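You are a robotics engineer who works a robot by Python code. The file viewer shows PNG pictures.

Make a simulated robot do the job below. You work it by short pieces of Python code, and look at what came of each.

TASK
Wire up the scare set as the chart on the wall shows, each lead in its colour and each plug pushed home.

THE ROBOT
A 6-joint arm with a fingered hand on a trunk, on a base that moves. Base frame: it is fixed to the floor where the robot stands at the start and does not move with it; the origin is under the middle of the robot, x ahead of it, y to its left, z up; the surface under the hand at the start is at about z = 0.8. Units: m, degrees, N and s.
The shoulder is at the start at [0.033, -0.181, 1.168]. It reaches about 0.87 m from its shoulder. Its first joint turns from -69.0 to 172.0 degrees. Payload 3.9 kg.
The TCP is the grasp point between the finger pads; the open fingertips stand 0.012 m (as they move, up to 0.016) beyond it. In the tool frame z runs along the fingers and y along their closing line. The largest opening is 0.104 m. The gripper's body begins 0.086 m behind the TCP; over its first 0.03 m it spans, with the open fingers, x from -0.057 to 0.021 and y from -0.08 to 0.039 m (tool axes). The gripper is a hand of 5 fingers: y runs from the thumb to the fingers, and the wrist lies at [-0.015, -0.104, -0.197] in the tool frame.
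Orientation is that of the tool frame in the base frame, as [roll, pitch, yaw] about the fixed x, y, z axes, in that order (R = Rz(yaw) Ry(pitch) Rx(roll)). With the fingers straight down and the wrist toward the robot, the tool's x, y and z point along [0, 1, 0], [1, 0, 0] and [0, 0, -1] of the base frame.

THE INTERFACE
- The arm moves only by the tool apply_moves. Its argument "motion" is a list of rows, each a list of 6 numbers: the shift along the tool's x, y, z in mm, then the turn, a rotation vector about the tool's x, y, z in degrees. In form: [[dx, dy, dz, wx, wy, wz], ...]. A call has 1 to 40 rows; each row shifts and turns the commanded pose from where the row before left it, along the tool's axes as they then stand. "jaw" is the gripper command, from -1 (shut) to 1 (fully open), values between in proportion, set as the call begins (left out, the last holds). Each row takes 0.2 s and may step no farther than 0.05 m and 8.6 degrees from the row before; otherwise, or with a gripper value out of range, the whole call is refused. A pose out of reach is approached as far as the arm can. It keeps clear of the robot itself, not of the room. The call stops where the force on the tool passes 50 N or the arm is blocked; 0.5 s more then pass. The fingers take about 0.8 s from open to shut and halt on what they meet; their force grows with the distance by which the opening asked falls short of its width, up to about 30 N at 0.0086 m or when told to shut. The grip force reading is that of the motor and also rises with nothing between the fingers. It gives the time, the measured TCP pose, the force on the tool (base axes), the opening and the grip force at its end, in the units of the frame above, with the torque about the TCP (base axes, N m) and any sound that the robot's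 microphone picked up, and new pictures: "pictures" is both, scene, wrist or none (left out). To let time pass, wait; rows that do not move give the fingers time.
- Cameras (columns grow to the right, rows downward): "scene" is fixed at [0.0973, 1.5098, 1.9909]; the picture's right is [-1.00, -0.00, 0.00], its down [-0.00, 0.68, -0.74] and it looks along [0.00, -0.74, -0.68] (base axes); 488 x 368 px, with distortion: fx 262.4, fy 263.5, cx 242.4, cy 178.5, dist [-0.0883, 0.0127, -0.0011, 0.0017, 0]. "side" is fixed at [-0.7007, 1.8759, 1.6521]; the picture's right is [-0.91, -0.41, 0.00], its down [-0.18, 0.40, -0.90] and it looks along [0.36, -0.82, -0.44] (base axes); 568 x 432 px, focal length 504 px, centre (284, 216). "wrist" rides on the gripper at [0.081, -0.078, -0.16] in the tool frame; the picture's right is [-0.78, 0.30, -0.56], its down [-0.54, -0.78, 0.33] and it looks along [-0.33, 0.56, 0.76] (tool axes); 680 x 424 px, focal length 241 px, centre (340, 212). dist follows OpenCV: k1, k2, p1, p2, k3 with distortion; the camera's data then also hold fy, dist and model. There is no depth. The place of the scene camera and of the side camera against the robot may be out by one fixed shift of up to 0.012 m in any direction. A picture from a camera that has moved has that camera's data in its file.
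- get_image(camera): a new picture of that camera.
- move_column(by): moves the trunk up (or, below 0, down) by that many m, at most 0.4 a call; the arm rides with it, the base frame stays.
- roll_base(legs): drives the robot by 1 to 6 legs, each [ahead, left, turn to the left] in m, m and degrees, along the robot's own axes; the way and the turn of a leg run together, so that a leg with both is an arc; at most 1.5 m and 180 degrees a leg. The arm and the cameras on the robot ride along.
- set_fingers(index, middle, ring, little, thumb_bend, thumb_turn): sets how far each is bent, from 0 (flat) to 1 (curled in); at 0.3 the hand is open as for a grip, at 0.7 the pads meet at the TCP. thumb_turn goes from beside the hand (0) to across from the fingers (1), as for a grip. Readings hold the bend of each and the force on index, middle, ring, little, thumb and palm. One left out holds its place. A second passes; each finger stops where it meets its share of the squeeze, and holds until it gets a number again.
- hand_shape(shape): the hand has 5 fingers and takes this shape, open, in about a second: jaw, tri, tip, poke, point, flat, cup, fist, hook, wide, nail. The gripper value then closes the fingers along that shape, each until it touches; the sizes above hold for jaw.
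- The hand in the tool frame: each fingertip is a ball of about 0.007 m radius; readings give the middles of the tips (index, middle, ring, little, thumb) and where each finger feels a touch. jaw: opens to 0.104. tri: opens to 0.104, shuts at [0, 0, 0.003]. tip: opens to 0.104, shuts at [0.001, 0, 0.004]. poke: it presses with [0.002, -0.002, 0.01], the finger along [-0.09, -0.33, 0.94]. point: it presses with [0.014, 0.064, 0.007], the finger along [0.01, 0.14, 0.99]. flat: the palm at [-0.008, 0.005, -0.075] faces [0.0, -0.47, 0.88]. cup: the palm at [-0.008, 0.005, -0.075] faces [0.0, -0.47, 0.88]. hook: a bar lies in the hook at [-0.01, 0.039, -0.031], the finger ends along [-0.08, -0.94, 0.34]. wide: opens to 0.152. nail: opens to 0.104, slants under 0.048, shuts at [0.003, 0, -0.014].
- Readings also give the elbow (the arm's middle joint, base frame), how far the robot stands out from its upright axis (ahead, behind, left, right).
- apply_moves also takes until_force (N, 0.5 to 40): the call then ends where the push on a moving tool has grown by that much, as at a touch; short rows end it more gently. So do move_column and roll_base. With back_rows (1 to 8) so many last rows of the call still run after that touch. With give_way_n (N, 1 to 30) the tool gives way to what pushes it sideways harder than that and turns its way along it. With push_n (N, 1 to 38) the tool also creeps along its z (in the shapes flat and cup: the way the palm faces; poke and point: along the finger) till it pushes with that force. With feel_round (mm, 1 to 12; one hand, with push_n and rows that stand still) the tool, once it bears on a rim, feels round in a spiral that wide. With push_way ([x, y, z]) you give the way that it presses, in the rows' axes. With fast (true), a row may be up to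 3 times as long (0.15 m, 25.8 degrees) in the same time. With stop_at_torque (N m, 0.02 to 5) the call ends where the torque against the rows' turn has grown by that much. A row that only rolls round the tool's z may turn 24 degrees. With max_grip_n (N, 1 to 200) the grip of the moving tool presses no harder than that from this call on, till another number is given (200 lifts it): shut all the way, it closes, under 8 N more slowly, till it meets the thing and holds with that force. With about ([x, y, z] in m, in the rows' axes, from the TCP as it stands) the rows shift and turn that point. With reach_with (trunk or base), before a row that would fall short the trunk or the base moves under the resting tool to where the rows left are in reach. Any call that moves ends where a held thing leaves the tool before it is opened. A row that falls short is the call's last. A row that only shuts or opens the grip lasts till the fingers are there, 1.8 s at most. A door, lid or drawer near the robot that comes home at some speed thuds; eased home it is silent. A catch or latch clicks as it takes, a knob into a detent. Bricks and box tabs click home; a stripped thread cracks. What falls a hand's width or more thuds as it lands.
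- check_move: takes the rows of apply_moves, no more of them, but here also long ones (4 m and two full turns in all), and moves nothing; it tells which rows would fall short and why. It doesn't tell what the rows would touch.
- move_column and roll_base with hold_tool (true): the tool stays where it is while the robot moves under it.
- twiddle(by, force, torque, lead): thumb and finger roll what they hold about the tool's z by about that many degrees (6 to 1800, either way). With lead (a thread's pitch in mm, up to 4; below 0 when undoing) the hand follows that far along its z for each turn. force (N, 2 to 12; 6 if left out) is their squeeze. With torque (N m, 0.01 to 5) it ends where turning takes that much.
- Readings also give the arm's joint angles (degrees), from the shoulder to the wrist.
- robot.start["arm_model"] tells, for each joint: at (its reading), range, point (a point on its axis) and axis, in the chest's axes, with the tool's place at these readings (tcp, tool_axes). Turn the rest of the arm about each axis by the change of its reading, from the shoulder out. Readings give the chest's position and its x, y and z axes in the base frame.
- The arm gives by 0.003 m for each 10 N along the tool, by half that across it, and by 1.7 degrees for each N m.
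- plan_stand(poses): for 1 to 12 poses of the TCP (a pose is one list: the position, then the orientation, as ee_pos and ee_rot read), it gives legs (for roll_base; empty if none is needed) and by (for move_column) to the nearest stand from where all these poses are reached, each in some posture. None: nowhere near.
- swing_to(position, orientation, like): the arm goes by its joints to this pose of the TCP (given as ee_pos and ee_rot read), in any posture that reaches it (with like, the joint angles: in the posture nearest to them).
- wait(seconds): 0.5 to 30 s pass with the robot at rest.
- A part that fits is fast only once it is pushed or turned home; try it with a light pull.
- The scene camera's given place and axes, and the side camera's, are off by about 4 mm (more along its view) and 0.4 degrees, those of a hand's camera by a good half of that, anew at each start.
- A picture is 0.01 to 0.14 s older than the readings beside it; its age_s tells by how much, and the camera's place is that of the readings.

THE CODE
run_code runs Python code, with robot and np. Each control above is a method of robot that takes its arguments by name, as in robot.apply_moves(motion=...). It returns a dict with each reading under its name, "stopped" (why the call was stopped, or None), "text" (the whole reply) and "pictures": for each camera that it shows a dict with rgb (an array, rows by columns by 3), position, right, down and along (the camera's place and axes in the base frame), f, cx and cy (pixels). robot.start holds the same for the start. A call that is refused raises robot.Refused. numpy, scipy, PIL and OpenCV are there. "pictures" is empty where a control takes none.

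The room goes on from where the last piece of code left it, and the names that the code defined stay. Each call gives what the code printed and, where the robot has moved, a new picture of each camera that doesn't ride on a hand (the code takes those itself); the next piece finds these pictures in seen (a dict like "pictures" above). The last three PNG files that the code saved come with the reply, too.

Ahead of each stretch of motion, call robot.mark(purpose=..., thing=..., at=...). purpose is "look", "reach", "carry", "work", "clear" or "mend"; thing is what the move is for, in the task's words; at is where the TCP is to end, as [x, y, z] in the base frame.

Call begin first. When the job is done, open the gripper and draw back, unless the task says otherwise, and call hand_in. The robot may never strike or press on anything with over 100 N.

Request:
begin()

```text
The code runs in /workdir/runs/start0.
time_s: 0.0
ee_pos: [0.4729, -0.3359, 1.0649]
ee_rot: [-179.8, -0.2, 90.0]
contact_force: [0.5, -0.9, 0.1]
wrist_torque: [0.0, 0.02, 0.02]
opening: 0.1035
grip_force: 0.1
shape: jaw
bend: [0.3, 0.3, 0.3, 0.3, 0.3, 0.97]
finger forces: [0.0, 0.1, 0.1, 0.0, 0.0, 0.0]
fingertips: [[0.0063, 0.0581, 0.0028], [-0.0103, 0.0589, 0.0037], [-0.0271, 0.059, 0.0], [-0.043, 0.0566, -0.0193], [0.0005, -0.0593, 0.0017]]
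joint angles: [-0.8, 125.7, 0.0, 129.1, 80.7, -37.1, 58.1]
elbow: [0.083, -0.4507, 1.3599]
trunk travel left (down, up): [-0.275, 0.182]
robot x, y, heading: [0.0007, -0.0022, 0.2]
stands out: [0.549, 0.284, 0.284, 0.535]
chest position: [-0.0063, -0.0048, 1.1699]
chest axes: [[0.996, 0.0003, -0.0891], [0.0, 1.0, 0.0035], [0.0891, -0.0034, 0.996]]
at 0 s; pictures: scene, side
```

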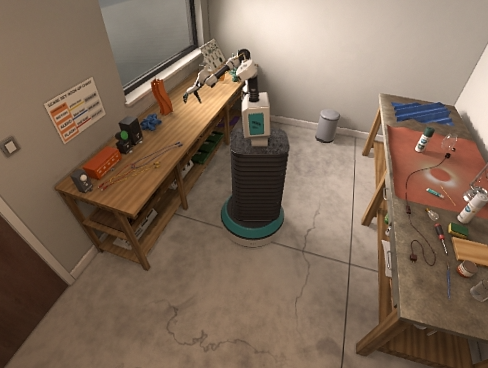

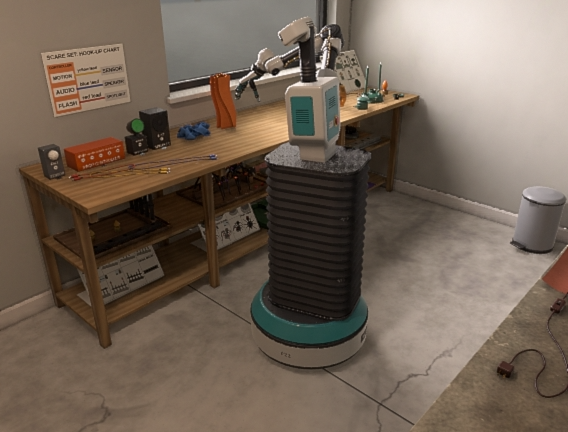

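```python
import cv2, numpy as np, json
from PIL import Image
st=robot.start
for k,v in st.items():
    if k not in('pictures','text'): print(k,v)
for c,p in st['pictures'].items():
    print(c,{k:(v if k!='rgb' else v.shape) for k,v in p.items()})
def crop(p,box,s,name):
    rgb=p['rgb'] if isinstance(p,dict) else p
    im=Image.fromarray(rgb).crop(box)
    im=im.resize((int(im.width*s),int(im.height*s)),Image.LANCZOS); im.save(name)
crop(st['pictures']['side'],(20,30,260,220),5,'a.png')
crop(st['pictures']['scene'],(30,60,220,220),6,'b.png')
w=robot.get_image(camera='wrist')
print(w.keys())
print(w['text'])
p=w['pictures']['wrist']; print({k:(v if k!='rgb' else v.shape) for k,v in p.items()})
crop(p,(0,0,680,424),2,'c.png')
```

```text
stopped None
time_s 0.0
ee_pos [0.4729, -0.3359, 1.0649]
ee_rot [-179.8, -0.2, 90.0]
contact_force [0.5, -0.9, 0.1]
wrist_torque [0.0, 0.02, 0.02]
opening 0.1035
grip_force 0.1
shape jaw
bend [0.3, 0.3, 0.3, 0.3, 0.3, 0.97]
finger forces [0.0, 0.1, 0.1, 0.0, 0.0, 0.0]
fingertips [[0.0063, 0.0581, 0.0028], [-0.0103, 0.0589, 0.0037], [-0.0271, 0.059, 0.0], [-0.043, 0.0566, -0.0193], [0.0005, -0.0593, 0.0017]]
joint angles [-0.8, 125.7, 0.0, 129.1, 80.7, -37.1, 58.1]
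elbow [0.083, -0.4507, 1.3599]
trunk travel left (down, up) [-0.275, 0.182]
robot x, y, heading [0.0007, -0.0022, 0.2]
stands out [0.549, 0.284, 0.284, 0.535]
chest position [-0.0063, -0.0048, 1.1699]
chest axes [[0.996, 0.0003, -0.0891], [0.0, 1.0, 0.0035], [0.0891, -0.0034, 0.996]]
arm_model {'at': [-0.83, 125.73, 0.0, 129.11, 80.66, -37.14, 58.12], 'range': [[-66.0, 170.0], [-23.0, 147.0], [0.0, 0.0], [2.0, 144.0], [-164.0, 164.0], [-115.0, 115.0], [-172.0, 172.0]], 'point': [[0.0389, -0.1076, 0.0014], [0.0388, -0.1773, 0.0016], [0.0396, -0.2576, 0.0599], [0.0713, -0.4452, 0.1954], [0.165, -0.4145, 0.1718], [0.3628, -0.3417, 0.1287], [0.3997, -0.342, 0.0879]], 'axis': [[-0.0003, -1.0, 0.0034], [-0.9999, 0.0004, 0.0137], [0.0, 0.0, 0.0], [0.0113, 0.5868, 0.8096], [0.771, 0.5105, -0.3807], [0.6301, -0.525, 0.5721], [0.6703, -0.0042, -0.7421]], 'slides': [False, False, False, False, False, False, False], 'tcp': [0.4844, -0.3278, -0.0586], 'tool_axes': [[0.0001, 1.0, -0.0057], [0.9961, 0.0004, 0.0887], [0.0887, -0.0056, -0.996]]}
scene {'position': array([0.0973, 1.5098, 1.9909]), 'right': array([-1.    , -0.0025,  0.    ]), 'down': array([-0.0017,  0.6772, -0.7358]), 'along': array([ 0.0018, -0.7358, -0.6772]), 'f': 262.4, 'cx': 242.4, 'cy': 178.5, 'fy': 263.5, 'dist': array([-0.0883,  0.0127, -0.0011,  0.0017,  0.    ]), 'model': 'radial', 'age_s': 0.123, 'rgb': (368, 488, 3)}
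wrist {'position': array([ 0.394 , -0.2562,  1.2254]), 'right': array([ 0.2968, -0.7763,  0.5562]), 'down': array([-0.7769, -0.5349, -0.3319]), 'along': array([ 0.5552, -0.3336, -0.7619]), 'f': 241.2, 'cx': 340.0, 'cy': 212.0, 'age_s': 0.054, 'rgb': (424, 680, 3)}
side {'position': array([-0.7007,  1.8759,  1.6521]), 'right': array([-0.9142, -0.4052,  0.    ]), 'down': array([-0.1784,  0.4025, -0.8979]), 'along': array([ 0.3638, -0.8208, -0.4403]), 'f': 504.2, 'cx': 284.0, 'cy': 216.0, 'age_s': 0.12, 'rgb': (432, 568, 3)}
dict_keys(['stopped', 'text', 'taken', 'pictures'])
taken
{'position': array([ 0.394 , -0.2562,  1.2254]), 'right': array([ 0.2968, -0.7763,  0.5562]), 'down': array([-0.7769, -0.5349, -0.3319]), 'along': array([ 0.5552, -0.3336, -0.7619]), 'f': 241.2, 'cx': 340.0, 'cy': 212.0, 'age_s': 0.054, 'rgb': (424, 680, 3)}
at 0 s; pictures: a.png, b.png, c.png
```

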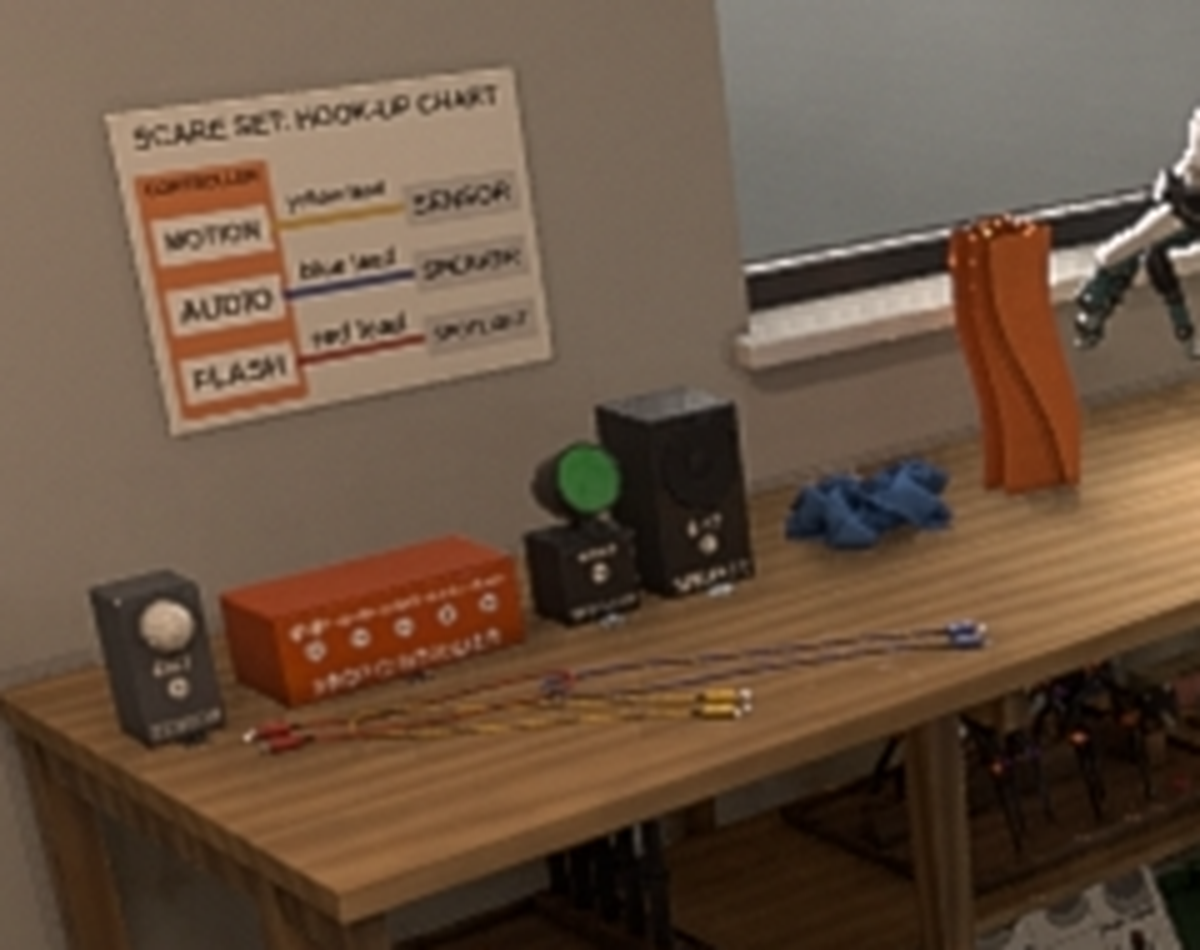

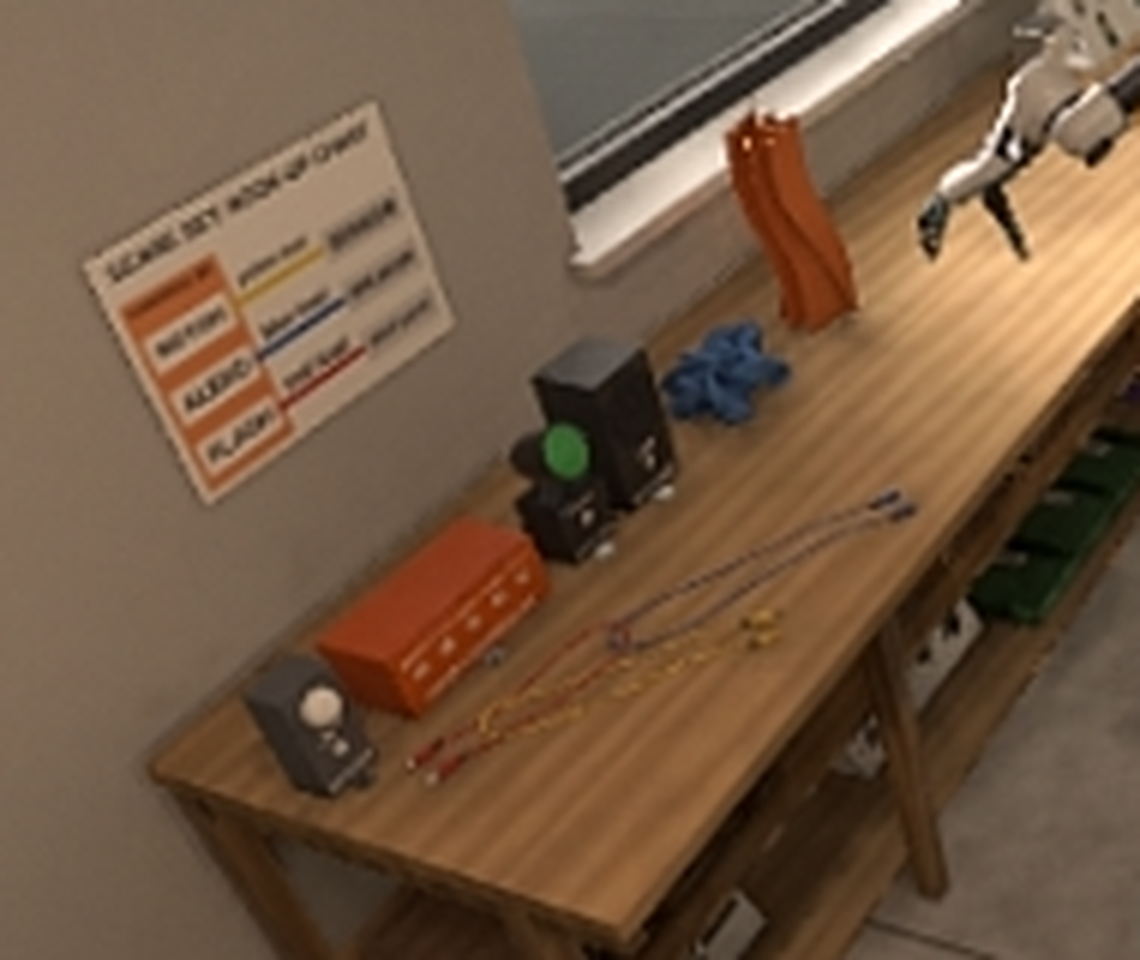

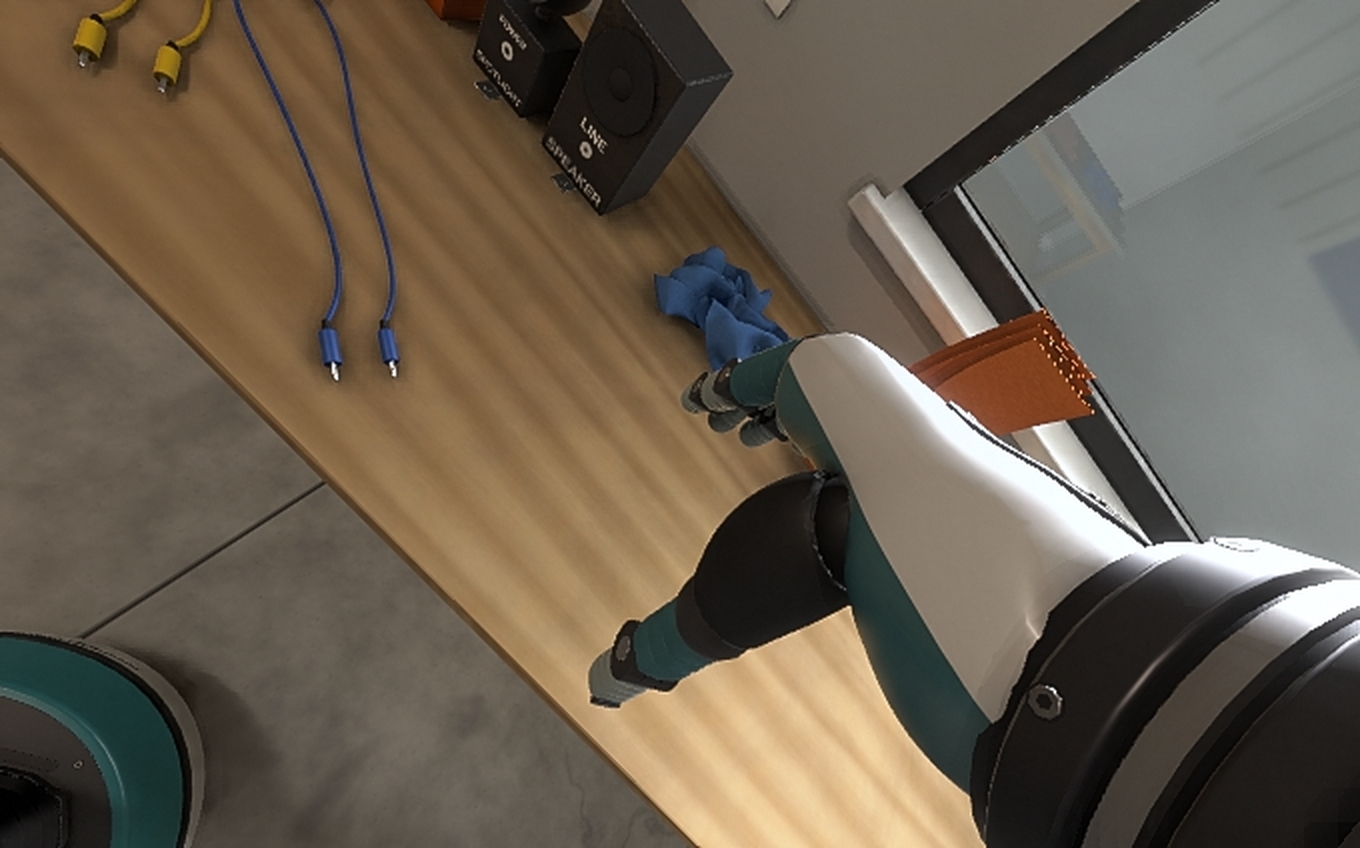

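```python
from scipy.spatial.transform import Rotation as Rot
np.set_printoptions(precision=4,suppress=True,linewidth=160)
def ray(p,u,v):
    if 'dist' in p:
        K=np.array([[p['f'],0,p['cx']],[0,p.get('fy',p['f']),p['cy']],[0,0,1]])
        x,y=cv2.undistortPoints(np.array([[[u,v]]],float),K,np.array(p['dist'],float))[0,0]
    else:
        x=(u-p['cx'])/p['f']; y=(v-p['cy'])/p['f']
    d=x*np.array(p['right'])+y*np.array(p['down'])+np.array(p['along'])
    return np.array(p['position'],float),d/np.linalg.norm(d)
def onz(p,u,v,z):
    o,d=ray(p,u,v); return o+d*(z-o[2])/d[2]
def onplane(p,u,v,p0,n):
    o,d=ray(p,u,v); return o+d*((np.array(p0)-o)@n)/(d@n)
def proj(p,X):
    X=np.atleast_2d(np.array(X,float))-p['position']
    c=np.stack([X@p['right'],X@p['down'],X@p['along']],1)
    x=c[:,0]/c[:,2];y=c[:,1]/c[:,2]
    if 'dist' in p:
        k1,k2,p1,p2,k3=p['dist']; r2=x*x+y*y; f=1+k1*r2+k2*r2**2+k3*r2**3
        x,y=x*f+2*p1*x*y+p2*(r2+2*x*x),y*f+p1*(r2+2*y*y)+2*p2*x*y
    return np.squeeze(np.stack([p['cx']+p['f']*x,p['cy']+p.get('fy',p['f'])*y],1))
def tri(obs):
    A=np.zeros((3,3));b=np.zeros(3)
    for p,u,v in obs:
        o,d=ray(p,u,v);M=np.eye(3)-np.outer(d,d);A+=M;b+=M@o
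    X=np.linalg.solve(A,b)
    return X,[np.round(proj(p,X)-np.array([u,v]),2) for p,u,v in obs]
S0=st['pictures']['side'];C0=st['pictures']['scene'];W0=p
sa=lambda u,v:(S0,20+u/5-0.5,30+v/5-0.5)
sc=lambda u,v:(C0,30+u/6-0.5,60+v/6-0.5)
wr=lambda u,v:(W0,u/2-0.5,v/2-0.5)
print('corner',tri([sa(342,897),sc(622,930)]))
print('back corner',tri([sa(0,692),sc(150,765)]))
print('sensor jack',tri([sa(178,687),sc(340,746)]))
print('spot jack',tri([sa(600,572),sc(586,516),wr(507,50)]))
print('speaker jack',tri([sa(708,543),sc(648,463),wr(586,150)]))
for a,b in [((316,650),(421,686)),((360,637),(447,658)),((403,626),(474,630)),((447,615),(500,603)),((488,602),(522,578))]:
    print('ctl',tri([sa(*a),sc(*b)]))
print('blue',tri([sa(965,640),sc(903,513),wr(330,347)]),tri([sa(960,628),sc(886,500),wr(389,345)]))
print('yellow',tri([sa(718,712),sc(762,637),wr(89,37)]),tri([sa(722,696),sc(762,620),wr(167,63)]))
print('red',tri([sa(272,733),sc(427,752)]),tri([sa(285,743),sc(447,770)]))
for u,v in [(0,152),(325,484),(700,848)]: print('edge',onz(*wr(u,v),0.8))
print('edge',onz(*sa(342,897),0.8),onz(*sa(1200,572),0.8))
```

```text
corner (array([0.7539, 0.526 , 0.7905]), [array([ 0.37, -0.19]), array([-0.17,  0.23])])
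back corner (array([1.3875, 0.3018, 0.7918]), [array([ 0.8 , -0.37]), array([-0.42,  0.46])])
sensor jack (array([1.1209, 0.3244, 0.8453]), [array([ 0.78, -0.42]), array([-0.39,  0.48])])
spot jack (array([ 0.9582, -0.0666,  0.8592]), [array([ 0.09, -0.32]), array([0.95, 1.27]), array([ 3.36, -3.2 ])])
speaker jack (array([ 0.917 , -0.1899,  0.8575]), [array([0.04, 0.07]), array([0.86, 0.94]), array([ 3.15, -3.05])])
ctl (array([1.0603, 0.2251, 0.8526]), [array([-0.8 ,  0.51]), array([ 0.41, -0.5 ])])
ctl (array([1.0491, 0.1786, 0.8526]), [array([-0.54,  0.37]), array([ 0.28, -0.34])])
ctl (array([1.0374, 0.1308, 0.8515]), [array([-0.04,  0.05]), array([ 0.03, -0.03])])
ctl (array([1.0264, 0.0806, 0.8494]), [array([ 0.26, -0.16]), array([-0.12,  0.18])])
ctl (array([1.0167, 0.0327, 0.8494]), [array([ 0.29, -0.19]), array([-0.14,  0.2 ])])
blue (array([ 0.575 , -0.1381,  0.8172]), [array([ 0.45, -0.04]), array([0.97, 0.49]), array([ 3.72, -5.25])]) (array([ 0.6015, -0.1677,  0.8167]), [array([-0.03, -0.09]), array([1.13, 0.5 ]), array([ 3.56, -4.26])])
yellow (array([0.6921, 0.1125, 0.8148]), [array([-0.39, -0.7 ]), array([1.84, 1.11]), array([ 6.73, -4.54])]) (array([0.7081, 0.0784, 0.8149]), [array([ 0.37, -0.43]), array([0.77, 0.84]), array([ 3.36, -3.19])])
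red (array([1.0547, 0.2871, 0.7988]), [array([ 1.1 , -0.65]), array([-0.54,  0.7 ])]) (array([1.0158, 0.3149, 0.803 ]), [array([ 0.33, -0.17]), array([-0.16,  0.21])])
edge [0.5742 0.0771 0.8   ]
edge [ 0.4786 -0.1952  0.8   ]
edge [ 0.3468 -0.6     0.8   ]
edge [0.7376 0.5432 0.8   ] [ 0.4842 -0.4699  0.8   ]
at 0 s; pictures: none, as the robot has not moved
```

```python
crop(W0,(140,140,220,200),14,'a.png')
crop(W0,(20,0,120,60),12,'b.png')
crop(W0,(200,0,380,120),7,'c.png')
am=st['arm_model']
AX=np.array(am['axis']);PT=np.array(am['point']);Q0=np.array(am['at']);RG=np.array(am['range'])
T0=np.eye(4);T0[:3,:3]=np.array(am['tool_axes']).T;T0[:3,3]=am['tcp']
T0[:3,:3]=Rot.from_matrix(T0[:3,:3]).as_matrix()
JI=[0,1,3,4,5,6]
def fk(q,allp=False):
    T=np.eye(4);pts=[]
    for i in JI:
        pts.append(T[:3,:3]@PT[i]+T[:3,3])
        R=Rot.from_rotvec(AX[i]/np.linalg.norm(AX[i])*np.radians(q[i]-Q0[i])).as_matrix()
        M=np.eye(4);M[:3,:3]=R;M[:3,3]=PT[i]-R@PT[i];T=T@M
    return (T@T0,np.array(pts)) if allp else T@T0
Ch=np.eye(4);Ch[:3,:3]=np.array(st['chest axes']).T;Ch[:3,3]=st['chest position']
print(Ch@fk(Q0))
print(Rot.from_euler('xyz',st['ee_rot'],degrees=True).as_matrix())
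print([m for m in dir(robot) if not m.startswith('_')])
```

```text
[[-0.0004  1.     -0.0004  0.4709]
 [ 1.      0.0004 -0.0022 -0.3323]
 [-0.0021 -0.0004 -1.      1.0672]
 [ 0.      0.      0.      1.    ]]
[[ 0.      1.     -0.0035]
 [ 1.      0.      0.0035]
 [ 0.0035 -0.0035 -1.    ]]
['Refused', 'start']
at 0 s; pictures: a.png, b.png, c.png
```

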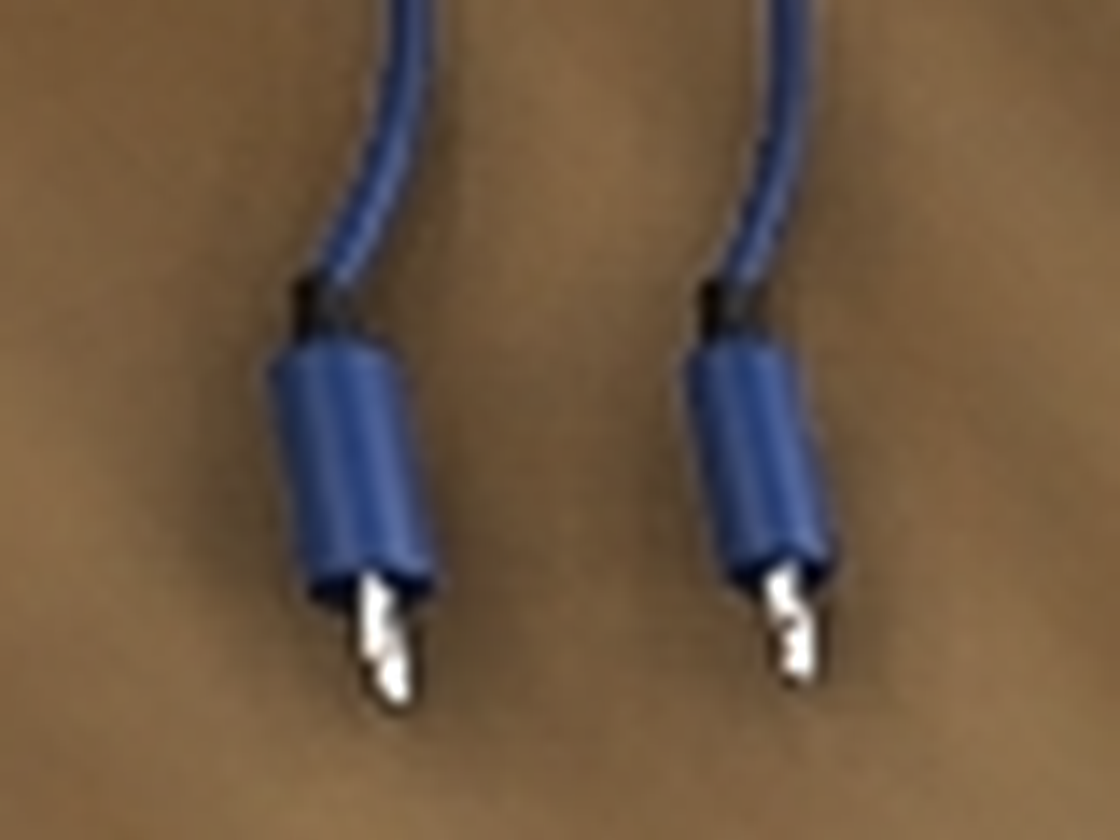

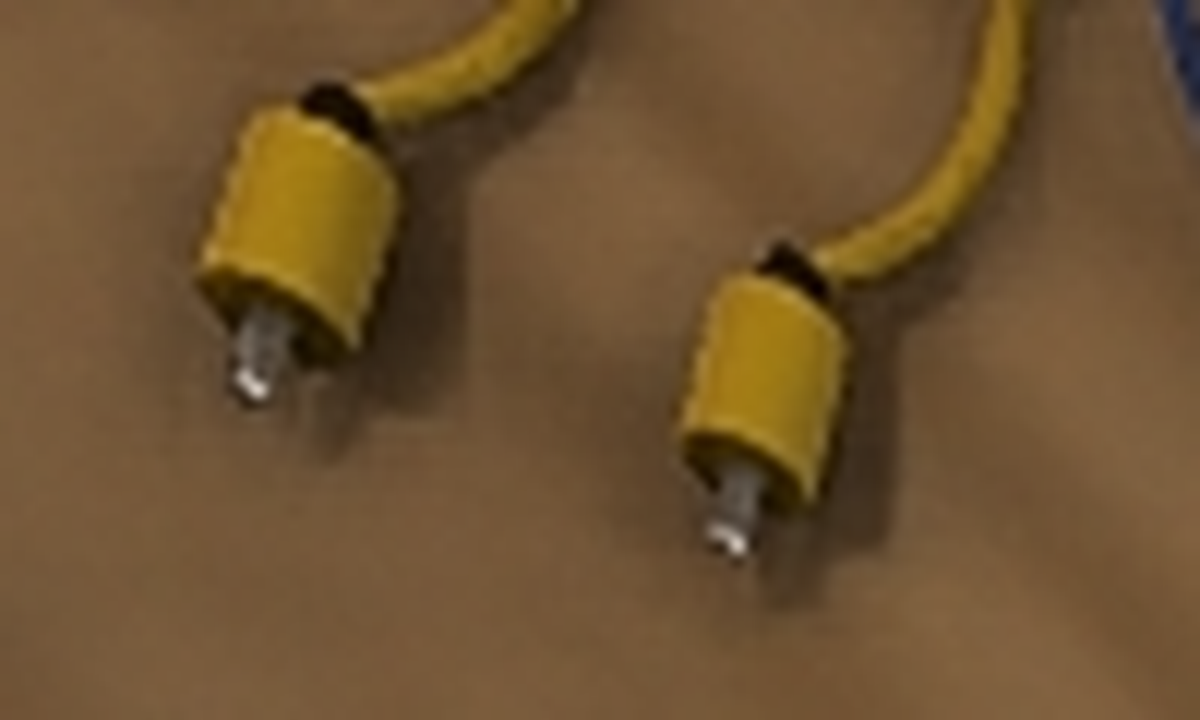

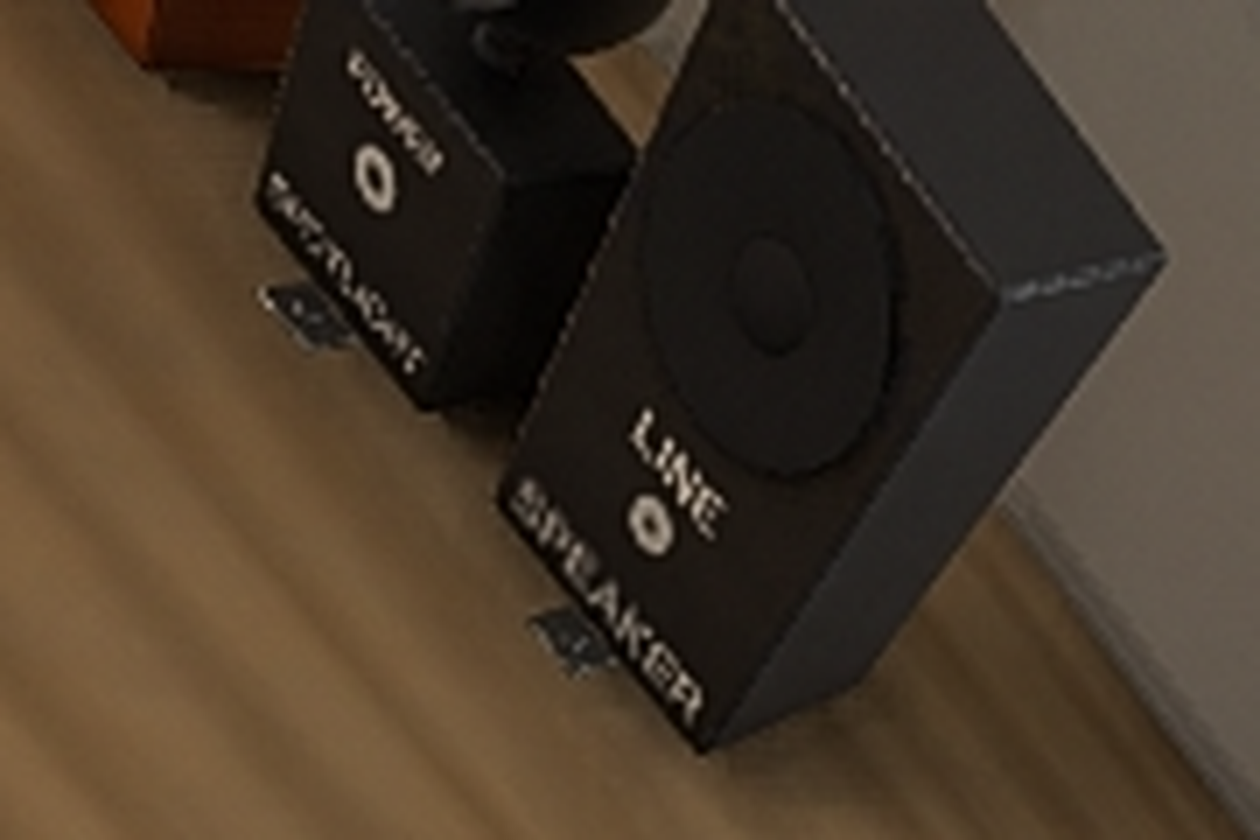

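```python
fa=lambda u,v:(W0,140+u/14-0.5,140+v/14-0.5)
fb=lambda u,v:(W0,20+u/12-0.5,v/12-0.5)
fc=lambda u,v:(W0,200+u/7-0.5,v/7-0.5)
z=0.807
def plug(f,pts,z=0.807):
    P=[onz(*f(*q),z) for q in pts]
    print(np.array(P)); d=P[2]-P[0]
    print('heading',np.degrees(np.arctan2(d[1],d[0])),'body',np.linalg.norm(P[1]-P[0]),'pin',np.linalg.norm(P[2]-P[1]))
plug(fa,[(335,365),(372,580),(398,700)])
plug(fa,[(740,362),(780,562),(802,678)])
plug(fb,[(330,160),(278,315),(248,395)])
plug(fb,[(785,320),(747,470),(724,550)])
print('width',np.linalg.norm(onz(*fa(288,470),z)-onz(*fa(420,470),z)),np.linalg.norm(onz(*fa(705,470),z)-onz(*fa(818,470),z)))
A=onz(*fc(498,503),0.8);B=onz(*fc(703,752),0.8);Cc=onz(*fc(860,685),0.8);print('speaker',A,B,Cc,np.degrees(np.arctan2(*(A-B)[[1,0]]))-90)
n=np.cross(A-B,[0,0,1]);n/=np.linalg.norm(n)
print('top',onplane(*fc(1003,298),A,n),'jack',onplane(*fc(652,525),A,n))
A=onz(*fc(255,205),0.8);B=onz(*fc(425,410),0.8);print('spot',A,B,np.degrees(np.arctan2(*(A-B)[[1,0]]))-90)
n=np.cross(A-B,[0,0,1]);n/=np.linalg.norm(n)
print('top',onplane(*fc(503,183),A,n),'jack',onplane(*fc(375,180),A,n))
print('ctl corner',onz(*fc(143,68),0.8))
```

```text
[[ 0.5785 -0.1284  0.807 ]
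 [ 0.5588 -0.146   0.807 ]
 [ 0.5483 -0.156   0.807 ]]
heading -137.58675792822982 body 0.026453822736122082 pin 0.014497787064201482
[[ 0.6051 -0.1575  0.807 ]
 [ 0.5855 -0.1749  0.807 ]
 [ 0.5744 -0.1848  0.807 ]]
heading -138.32513432672073 body 0.02622768672608884 pin 0.014908186017787452
[[0.6947 0.1218 0.807 ]
 [0.6712 0.1078 0.807 ]
 [0.6593 0.101  0.807 ]]
heading -149.5711713371708 body 0.027335026458950598 pin 0.01377073236004128
[[0.7151 0.0877 0.807 ]
 [0.6916 0.0736 0.807 ]
 [0.6792 0.0665 0.807 ]]
heading -149.419091717106 body 0.0274359467139331 pin 0.014288826727268548
width 0.01196449050187009 0.011599784761023978
speaker [ 0.933  -0.1385  0.8   ] [ 0.9001 -0.2392  0.8   ] [ 0.9896 -0.2711  0.8   ] -18.12429669990877
top [ 0.8996 -0.2405  0.9869] jack [ 0.9171 -0.1873  0.8459]
spot [ 0.9712 -0.0249  0.8   ] [ 0.9462 -0.1029  0.8   ] -17.773865126241816
top [ 0.9468 -0.1011  0.8828] jack [ 0.9592 -0.0622  0.8457]
ctl corner [0.9879 0.0252 0.8   ]
at 0 s; pictures: none, as the robot has not moved
```

```python
crop(S0,(225,10,355,120),9,'a.png')
crop(C0,(175,40,265,115),12,'b.png')
crop(C0,(85,130,195,200),11,'c.png')
AXn=AX/np.maximum(np.linalg.norm(AX,axis=1,keepdims=True),1e-9)
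def rv(a,t):
    K=np.array([[0,-a[2],a[1]],[a[2],0,-a[0]],[-a[1],a[0],0]]);return np.eye(3)+np.sin(t)*K+(1-np.cos(t))*K@K
def fkj(q):
    R=np.eye(3);t=np.zeros(3);P=[];A=[]
    for i in JI:
        P.append(R@PT[i]+t);A.append(R@AXn[i])
        Ri=rv(AXn[i],np.radians(q[i]-Q0[i]));t=t+R@(PT[i]-Ri@PT[i]);R=R@Ri
    p=R@T0[:3,3]+t;Rt=R@T0[:3,:3];P=np.array(P);A=np.array(A)
    J=np.vstack([np.cross(A,p-P).T,A.T]);return p,Rt,J,P
def ik(p,R,q,it=60,lim=True):
    q=np.array(q,float)
    for k in range(it):
        pp,RR,J,_=fkj(q);e=np.r_[p-pp,0.25*cv2.Rodrigues(R@RR.T)[0].ravel()]
        if np.linalg.norm(e)<1e-4: return q
        J=J.copy();J[3:]*=0.25
        dq=J.T@np.linalg.solve(J@J.T+1e-5*np.eye(6),e);m=np.abs(dq).max()
        if m>0.4:dq*=0.4/m
        q[JI]+=np.degrees(dq)
        if lim:q=np.clip(q,RG[:,0],RG[:,1])
    return None
def toolR(psi,tilt=0,roll=0):
    # psi heading of the plug; tilt: hand leans back from the plug's tip; roll about the plug (+ = hand leans to the right)
    return (Rot.from_euler('z',psi,degrees=True)*Rot.from_euler('x',roll,degrees=True)*Rot.from_euler('y',-tilt,degrees=True)*Rot.from_euler('x',180,degrees=True)).as_matrix()
ChR=Rot.from_euler('z',-0.2,degrees=True).as_matrix()@Ch[:3,:3];Chp=np.array([-0.007,-0.0026,1.1699])
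def tochest(p,R,stand):
    x,y,h,c=stand;Rz=Rot.from_euler('z',h,degrees=True).as_matrix()
    Rc=Rz@ChR;pc=Rz@Chp+[x,y,c];return Rc.T@(np.array(p)-pc),Rc.T@R
rng=np.random.default_rng(0)
def allik(p,R,stand,n=40):
    pc,Rc=tochest(p,R,stand);S=[]
    for k in range(n):
        q=ik(pc,Rc,RG[:,0]+rng.random(7)*(RG[:,1]-RG[:,0]))
        if q is not None and not any(np.abs(q-s).max()<2 for s in S):S.append(q)
    return S
BU=np.array([np.cos(np.radians(-18.5)),np.sin(np.radians(-18.5)),0]);BV=np.array([-BU[1],BU[0],0]);BO=np.array([0.4786,-0.1952,0])
uv=lambda p:np.array([(np.array(p)-BO)@BU,(np.array(p)-BO)@BV])
xy=lambda u,v,z=0:BO+u*BU+v*BV+[0,0,z]
POS={'blue1':([0.568,-0.137,0.81],-138,0),'blue2':([0.595,-0.166,0.81],-138,0),'yel1':([0.683,0.115,0.81],-149.5,0),'yel2':([0.703,0.081,0.81],-149.5,0),
'red1':([1.02,0.31,0.81],60,0),'red2':([1.055,0.285,0.81],60,0),'spk':([0.903,-0.183,0.846],-18,8),'spot':([0.945,-0.058,0.846],-18,8),'c1':([1.0,0.045,0.846],-15,8),'c5':([1.05,0.235,0.846],-15,8),'sens':([1.105,0.335,0.846],-18,8)}
for k,v in POS.items():print(k,uv(v[0]))
print('robot',uv([0,0,0]))
for stand in [(*xy(-0.33,0.1)[:2],30,0.0),(*xy(-0.33,0.1)[:2],30,0.15)]:
    print(stand)
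    for k,(pp,psi,t) in POS.items():
        print(k,[np.round(s[JI]).astype(int).tolist() for s in allik(pp,toolR(psi,t),stand,25)])
```

```text
blue1 [0.0663 0.0836]
blue2 [0.1011 0.0646]
yel1 [0.0954 0.359 ]
yel2 [0.1252 0.3331]
red1 [0.3531 0.6509]
red2 [0.3942 0.6383]
spk [0.3986 0.1462]
spot [0.3988 0.2781]
c1 [0.4182 0.3932]
c5 [0.4054 0.5893]
sens [0.4258 0.7016]
robot [-0.5158  0.0333]
(np.float64(0.19738365942246347), np.float64(0.004342902134300344), 30, 0.0)
blue1 []
blue2 []
yel1 [[33, 17, 80, -126, 107, 99]]
yel2 [[33, 22, 78, -121, 106, 96]]
red1 []
red2 []
spk [[55, 19, 47, -24, -111, 118]]
spot []
c1 []
c5 []
sens []
(np.float64(0.19738365942246347), np.float64(0.004342902134300344), 30, 0.15)
blue1 [[-14, 45, 111, 79, -85, -90], [-12, 47, 86, -97, 83, 67]]
blue2 [[-9, 49, 80, -94, 85, 61], [-12, 50, 105, 84, -84, -95]]
yel1 [[29, 13, 59, -131, 89, 80], [27, 3, 78, 40, -99, -85]]
yel2 [[28, 8, 76, 45, -99, -87], [29, 17, 56, -128, 90, 77]]
red1 []
red2 []
spk []
spot []
c1 []
c5 []
sens []
at 0 s; pictures: a.png, b.png, c.png
```

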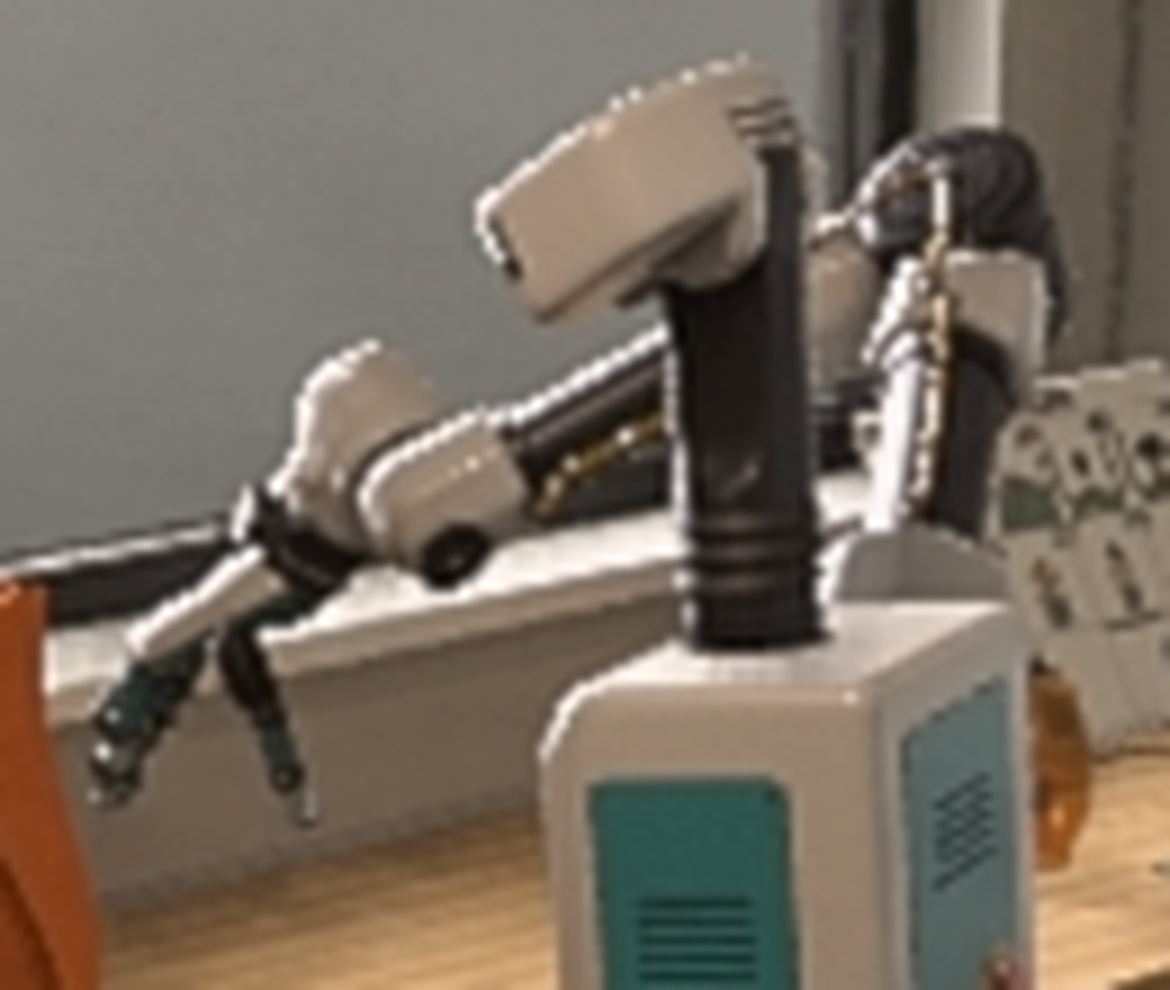

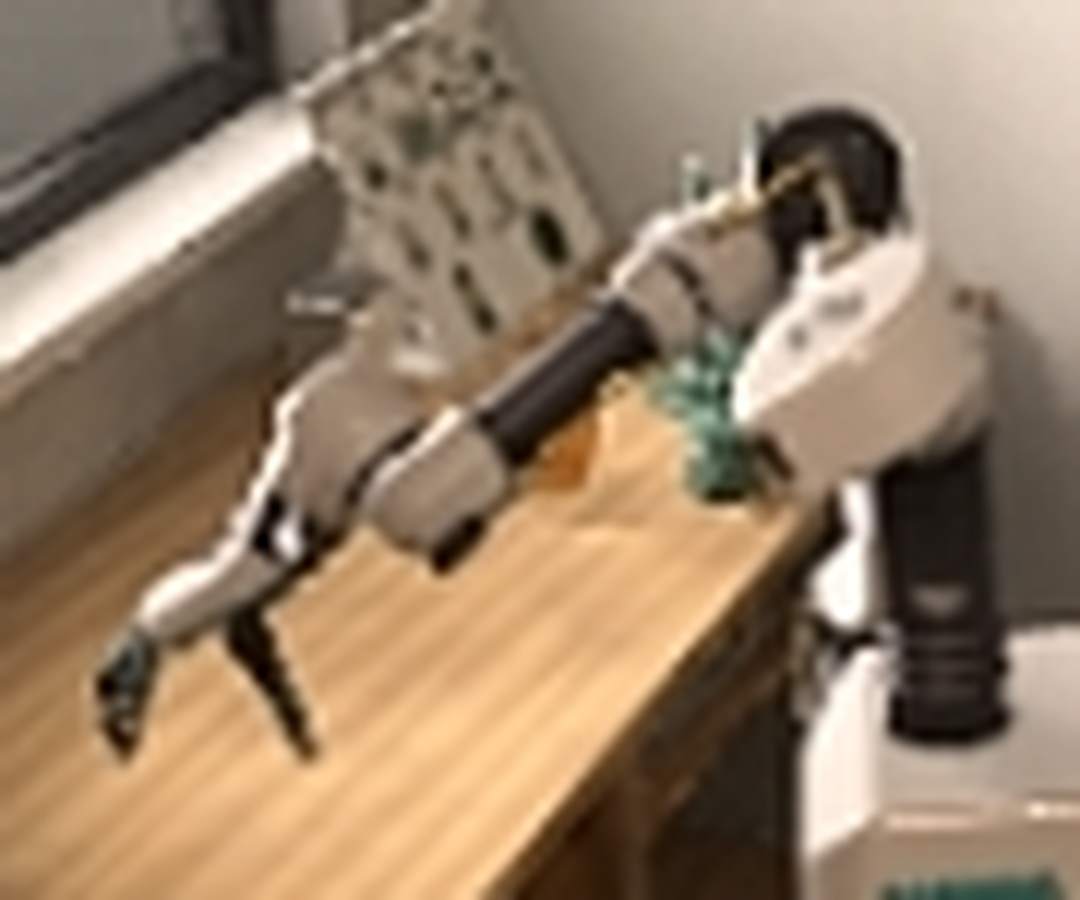

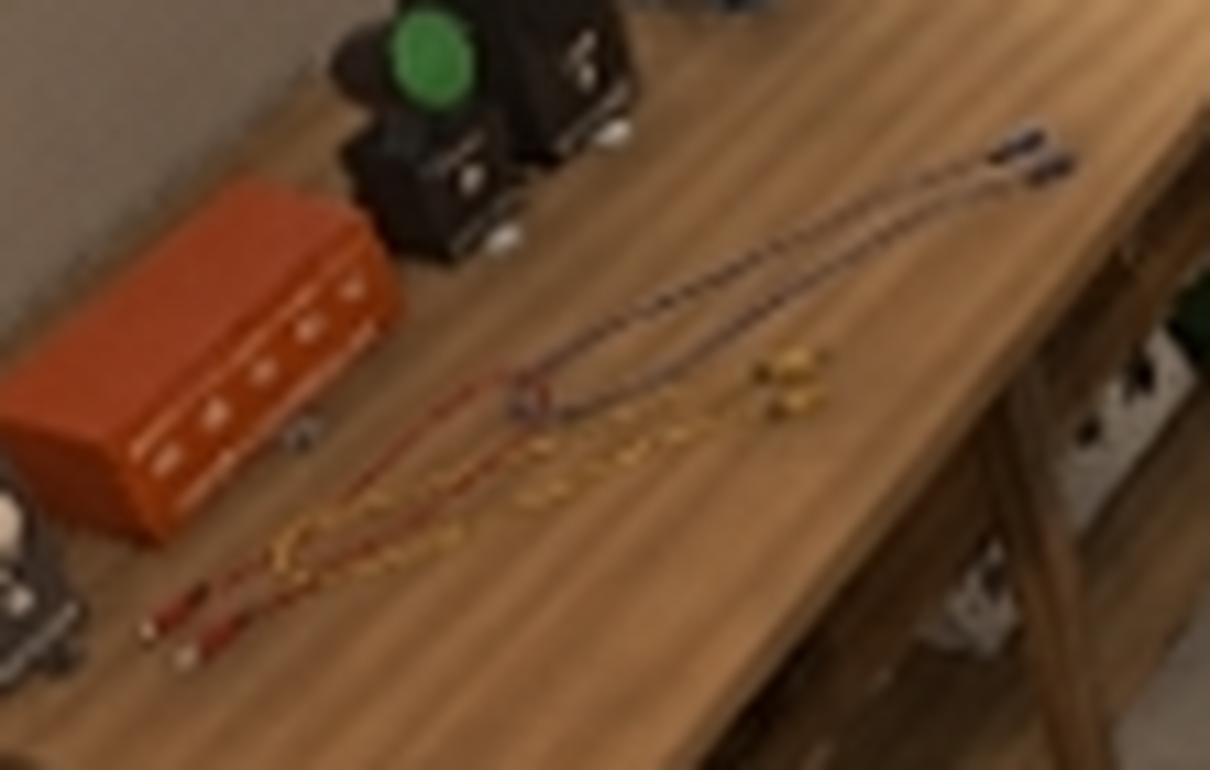

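```python
def skew(a):return np.array([[0,-a[2],a[1]],[a[2],0,-a[0]],[-a[1],a[0],0]])
KK=[skew(a) for a in AXn];KK2=[k@k for k in KK]
def bfk(Q):
    n=len(Q);R=np.tile(np.eye(3),(n,1,1));t=np.zeros((n,3));P=[];A=[]
    for i in JI:
        P.append(R@PT[i]+t);A.append(R@AXn[i])
        th=np.radians(Q[:,i]-Q0[i])[:,None,None]
        Ri=np.eye(3)+np.sin(th)*KK[i]+(1-np.cos(th))*KK2[i]
        t=t+np.einsum('nij,nj->ni',R,PT[i]-Ri@PT[i]);R=R@Ri
    p=R@T0[:3,3]+t;Rt=R@T0[:3,:3];P=np.stack(P,1);A=np.stack(A,1)
    J=np.concatenate([np.cross(A,p[:,None]-P),0.25*A],2).transpose(0,2,1)
    return p,Rt,J,P
def bik(p,R,Q,it=40):
    Q=Q.copy();act=np.arange(len(Q));ok=np.zeros(len(Q),bool)
    for k in range(it):
        pp,RR,J,_=bfk(Q[act])
        e=np.concatenate([p[act]-pp,0.25*Rot.from_matrix(R[act]@RR.transpose(0,2,1)).as_rotvec()],1)
        d=np.linalg.norm(e,axis=1)<3e-4;ok[act[d]]=True
        act=act[~d];e=e[~d];J=J[~d]
        if not len(act):break
        dq=np.einsum('nji,nj->ni',J,np.linalg.solve(J@J.transpose(0,2,1)+2e-5*np.eye(6),e[...,None])[...,0])
        m=np.abs(dq).max(1,keepdims=True);dq*=np.minimum(1,0.5/m)
        q=Q[act];q[:,JI]+=np.degrees(dq);Q[act]=np.clip(q,RG[:,0],RG[:,1])
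    return Q,ok
def margin(Q): return np.minimum(Q[...,JI]-RG[JI,0],RG[JI,1]-Q[...,JI]).min(-1)
def scan(p,R,stands,ns=10):
    PP=[];RR=[]
    for s in stands:
        a,b=tochest(p,R,s);PP.append(a);RR.append(b)
    PP=np.repeat(np.array(PP),ns,0);RR=np.repeat(np.array(RR),ns,0)
    Q=RG[:,0]+(0.1+0.8*rng.random((len(PP),7)))*(RG[:,1]-RG[:,0])
    Q,ok=bik(PP,RR,Q);return Q.reshape(len(stands),ns,7),ok.reshape(len(stands),ns)
import time
vs=np.arange(-0.3,1.01,0.1);hs=[-30,0,20,40,60,80,100]
def table(p,R,cs=(-0.1,0,0.1,0.18),U=-0.33):
    print('      '+''.join('%9.1f'%v for v in vs))
    for h in hs:
        stands=[(*xy(U,v)[:2],h,c) for v in vs for c in cs]
        Q,ok=scan(p,R,stands,8);m=np.where(ok,margin(Q),-1)
        row=''
        for i,v in enumerate(vs):
            s=''
            for sg in(-1,1):
                for j,c in enumerate(cs):
                    k=i*len(cs)+j;mm=np.where(Q[k,:,5]*sg>0,m[k],-1).max()
                    s+='.' if mm<0 else str(min(9,int(mm/4)))
            row+=' '+s
        print('%5d '%h+row)
t=time.time()
for k in ['blue1','spk','red2']:
    pp,psi,tl=POS[k];print(k);table(pp,toolR(psi,tl))
print('spk roll30');table(POS['spk'][0],toolR(-18,8,30))
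print(time.time()-t)
```

```text
blue1
           -0.3     -0.2     -0.1      0.0      0.1      0.2      0.3      0.4      0.5      0.6      0.7      0.8      0.9      1.0
  -30  ........ ........ ........ ........ ........ ...0.... ........ ...0.... ........ ........ ........ ........ ........ ........
    0  ........ .....00. ......11 ...0...2 .......1 .......1 0....301 .200.012 .71..613 ..0...1. ........ ........ ........ ........
   20  ..1..3.. ..12..34 ...2..14 ...1..13 3.1274.4 ..75.... ...9...8 ...7...8 .......7 ........ ........ ........ ........ ........
   40  .0360255 ..24..46 3.34645. ..67.998 ...8...9 .......4 ........ ........ ........ ........ ........ ........ ........ ........
   60  ..675579 .699.999 ..49..7. .......5 ........ ........ ........ ........ ..1..... ........ ........ ........ ........ ........
   80  ..9...99 ...6...7 .......0 ........ ........ ........ ........ ........ ........ ........ ........ ........ ........ ........
  100  .......2 ........ ........ ........ ........ ........ ........ ........ ........ ........ ........ ........ ........ ........
spk
           -0.3     -0.2     -0.1      0.0      0.1      0.2      0.3      0.4      0.5      0.6      0.7      0.8      0.9      1.0
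  -30  ........ ........ ........ ........ ........ ........ ........ ........ ........ ........ ........ ........ ........ ........
    0  ........ ........ ........ ........ ........ 2....... 25..03.. 35..112. 47..0... 6....0.. ........ ........ ........ ........
   20  ........ ........ ........ ........ .3...1.. .15..00. 0154.0.. 5256.... 148.82.. 975.80.. ........ ........ ........ ........
   40  ........ ........ ........ .1...... 2.2.3... 3.26.00. ..46..5. ...9.... ...9...5 ........ ........ ........ ........ ........
   60  ........ ........ 21...... 1.1..20. ..35.... ...4...9 ...3.... ...1...4 ........ 01...... ........ ........ ........ ........
   80  ........ ........ ..3..53. ...4..24 ...1...6 ........ ........ ........ .5...... ........ ........ ........ ........ ........
  100  ........ ........ ........ ........ ........ ........ 643..... 21...0.. ........ ........ ........ ........ ........ ........
red2
           -0.3     -0.2     -0.1      0.0      0.1      0.2      0.3      0.4      0.5      0.6      0.7      0.8      0.9      1.0
  -30  ........ ........ ........ ........ ........ ........ ........ ........ ........ ........ ........ 0....... 3....... ........
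    0  ........ ........ ........ ........ ........ ........ ........ ........ 11...2.. 333...0. 655..... 6885.... 7994.... 899...0.
   20  ........ ........ ........ ........ ........ ........ ........ 44...1.. 666..... 5898.... 489921.. 7499.5.1 .999.65. ..99...1
   40  ........ ........ ........ ........ ........ ........ 85..00.. 589..... 46993... .8999... ..99..63 ...9.... ...8.... ...9....
   60  ........ ........ ........ ........ ........ 5....... 479.4... 77997... ..99.... .......5 ...3.... ...1.... ........ ........
   80  ........ ........ ........ ........ ........ 78..5... ..98...2 ...9...7 ...3...3 ........ ........ ........ 2.2....1 .2......
  100  ........ ........ ........ ........ ........ ..9...1. ...8...4 ........ ........ ........ .0..0... 321..... ........ ........
spk roll30
           -0.3     -0.2     -0.1      0.0      0.1      0.2      0.3      0.4      0.5      0.6      0.7      0.8      0.9      1.0
  -30  ........ ........ ........ ........ ........ ........ ........ ........ ........ ........ ........ ........ ........ ........
    0  ........ ........ ........ ........ 4....... 14...... 1.6..... 14...... 43...... ........ ........ ........ ........ ........
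   20  ........ ........ ........ 14...... .153.... 0159321. .259.4.. 94.8967. 479.5... ........ ........ ........ ........ ........
   40  ........ ........ 026..... .0484221 .257957. ..58..99 ...9...9 ...9...6 ......4. ........ ........ ........ ........ ........
   60  ........ 23..21.. 1..7947. ..04..9. ........ .......1 ........ .......4 4....... ........ ........ ........ ........ ........
   80  3....... ..2...6. ...2...7 .......1 ........ ........ ...1.... 46..2... ........ ........ ........ ........ ........ ........
  100  .0...... ........ .......2 ........ ........ 254.031. 22...... ........ ........ ........ ........ ........ ........ ........
9.504324913024902
at 0 s; pictures: none, as the robot has not moved
```

```python
from PIL import ImageDraw
def draw(p,box,s,name,pts=(),lines=(),col=(0,255,255)):
    im=Image.fromarray(p['rgb']).crop(box);im=im.resize((int(im.width*s),int(im.height*s)),Image.BICUBIC);d=ImageDraw.Draw(im)
    f=lambda X:tuple((proj(p,X)+0.5-np.array(box[:2]))*s)
    for X in pts:
        u,v=f(X);d.ellipse([u-3,v-3,u+3,v+3],outline=col)
    for L in lines:d.line([f(X) for X in L],fill=col)
    im.save(name)
_,_,_,P=fkj(Q0);Pw=P@Ch[:3,:3].T+Ch[:3,3]
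def boxl(c,h,R=np.eye(3)):
    import itertools
    V=[np.array(s)*h for s in itertools.product([-1,1],repeat=3)]
    return [[c+R@a,c+R@b] for i,a in enumerate(V) for b in V[i+1:] if (np.abs(a-b)>1e-9).sum()==1]
draw(S0,(220,0,400,260),4.5,'a.png',[W0['position'],st['ee_pos'],*Pw],boxl(np.array([0,0,0.75]),np.array([0.18,0.17,0.15]))+boxl(np.array([-0.01,0,1.07]),np.array([0.08,0.11,0.15])))
draw(C0,(170,30,310,250),5,'b.png',[W0['position'],st['ee_pos'],*Pw],boxl(np.array([0,0,0.75]),np.array([0.18,0.17,0.15]))+boxl(np.array([-0.01,0,1.07]),np.array([0.08,0.11,0.15])))
fs=lambda u,v:(C0,85+u/11-0.5,130+v/11-0.5)
for n,q,z in [('red2 pin',(148,630),.806),('red2 rear',(205,590),.806),('red1 pin',(187,658),.806),('red1 rear',(245,622),.806),('ctl FL',(155,545),.8),('ctl FR',(403,310),.8),('sens FR',(80,610),.8),('spot FL',(450,265),.8),('blue1',(1050,170),.806),('blue2',(1020,148),.806),('y1',(797,402),.806),('y2',(793,362),.806)]:
    X=onz(*fs(*q),z);print(n,X,uv(X))
for n,a,b in [('lamp',(588,478),(566,452)),('spk top FR',(735,402),(645,348)),('vase top',(1000,225),(765,125)),('sill end',(745,350),(580,262)),('sensor dome',(168,625),(321,706)),('ctl top FL',(272,620),(398,662)),('sens top FL',(108,605),(277,705))]:
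    X,e=tri([sa(*a),sc(*b)]);print(n,X,uv(X),e)
```

```text
red2 pin [1.0593 0.3064 0.806 ] [0.3916 0.6599]
red2 rear [1.037  0.2714 0.806 ] [0.3815 0.6197]
red1 pin [1.0249 0.3298 0.806 ] [0.3514 0.6712]
red1 rear [1.0004 0.299  0.806 ] [0.3381 0.6342]
ctl FL [1.0911 0.2248 0.8   ] [0.4476 0.5926]
ctl FR [ 1.0115 -0.0108  0.8   ] [0.4468 0.344 ]
sens FR [1.1155 0.2833 0.8   ] [0.4522 0.6559]
spot FL [ 0.9952 -0.0609  0.8   ] [0.4473 0.2913]
blue1 [ 0.5888 -0.161   0.806 ] [0.0936 0.0674]
blue2 [ 0.6155 -0.1881  0.806 ] [0.1276 0.0502]
y1 [0.7084 0.094  0.806 ] [0.1262 0.3472]
y2 [0.7212 0.0533 0.806 ] [0.1512 0.3126]
lamp [ 0.9724 -0.086   0.9496] [0.4336 0.2603] [array([ 0.4 , -0.32]), array([-0.19,  0.3 ])]
spk top FR [ 0.9157 -0.2611  0.9918] [0.4355 0.0762] [array([ 0.33, -0.3 ]), array([-0.16,  0.26])]
vase top [ 0.8457 -0.6975  1.1052] [ 0.5076 -0.3598] [array([ 0.34, -0.4 ]), array([-0.16,  0.32])]
sill end [ 1.1111 -0.5507  0.9676] [ 0.7126 -0.1364] [array([ 0.55, -0.54]), array([-0.27,  0.45])]
sensor dome [1.1166 0.3254 0.9052] [0.4399 0.6961] [array([ 0.69, -0.37]), array([-0.35,  0.43])]
ctl top FL [1.0705 0.246  0.8937] [0.4213 0.6062] [array([ 1.38, -0.87]), array([-0.69,  0.91])]
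sens top FL [1.1408 0.3588 0.933 ] [0.4522 0.7354] [array([ 1.46, -0.8 ]), array([-0.75,  0.91])]
at 0 s; pictures: a.png, b.png
```

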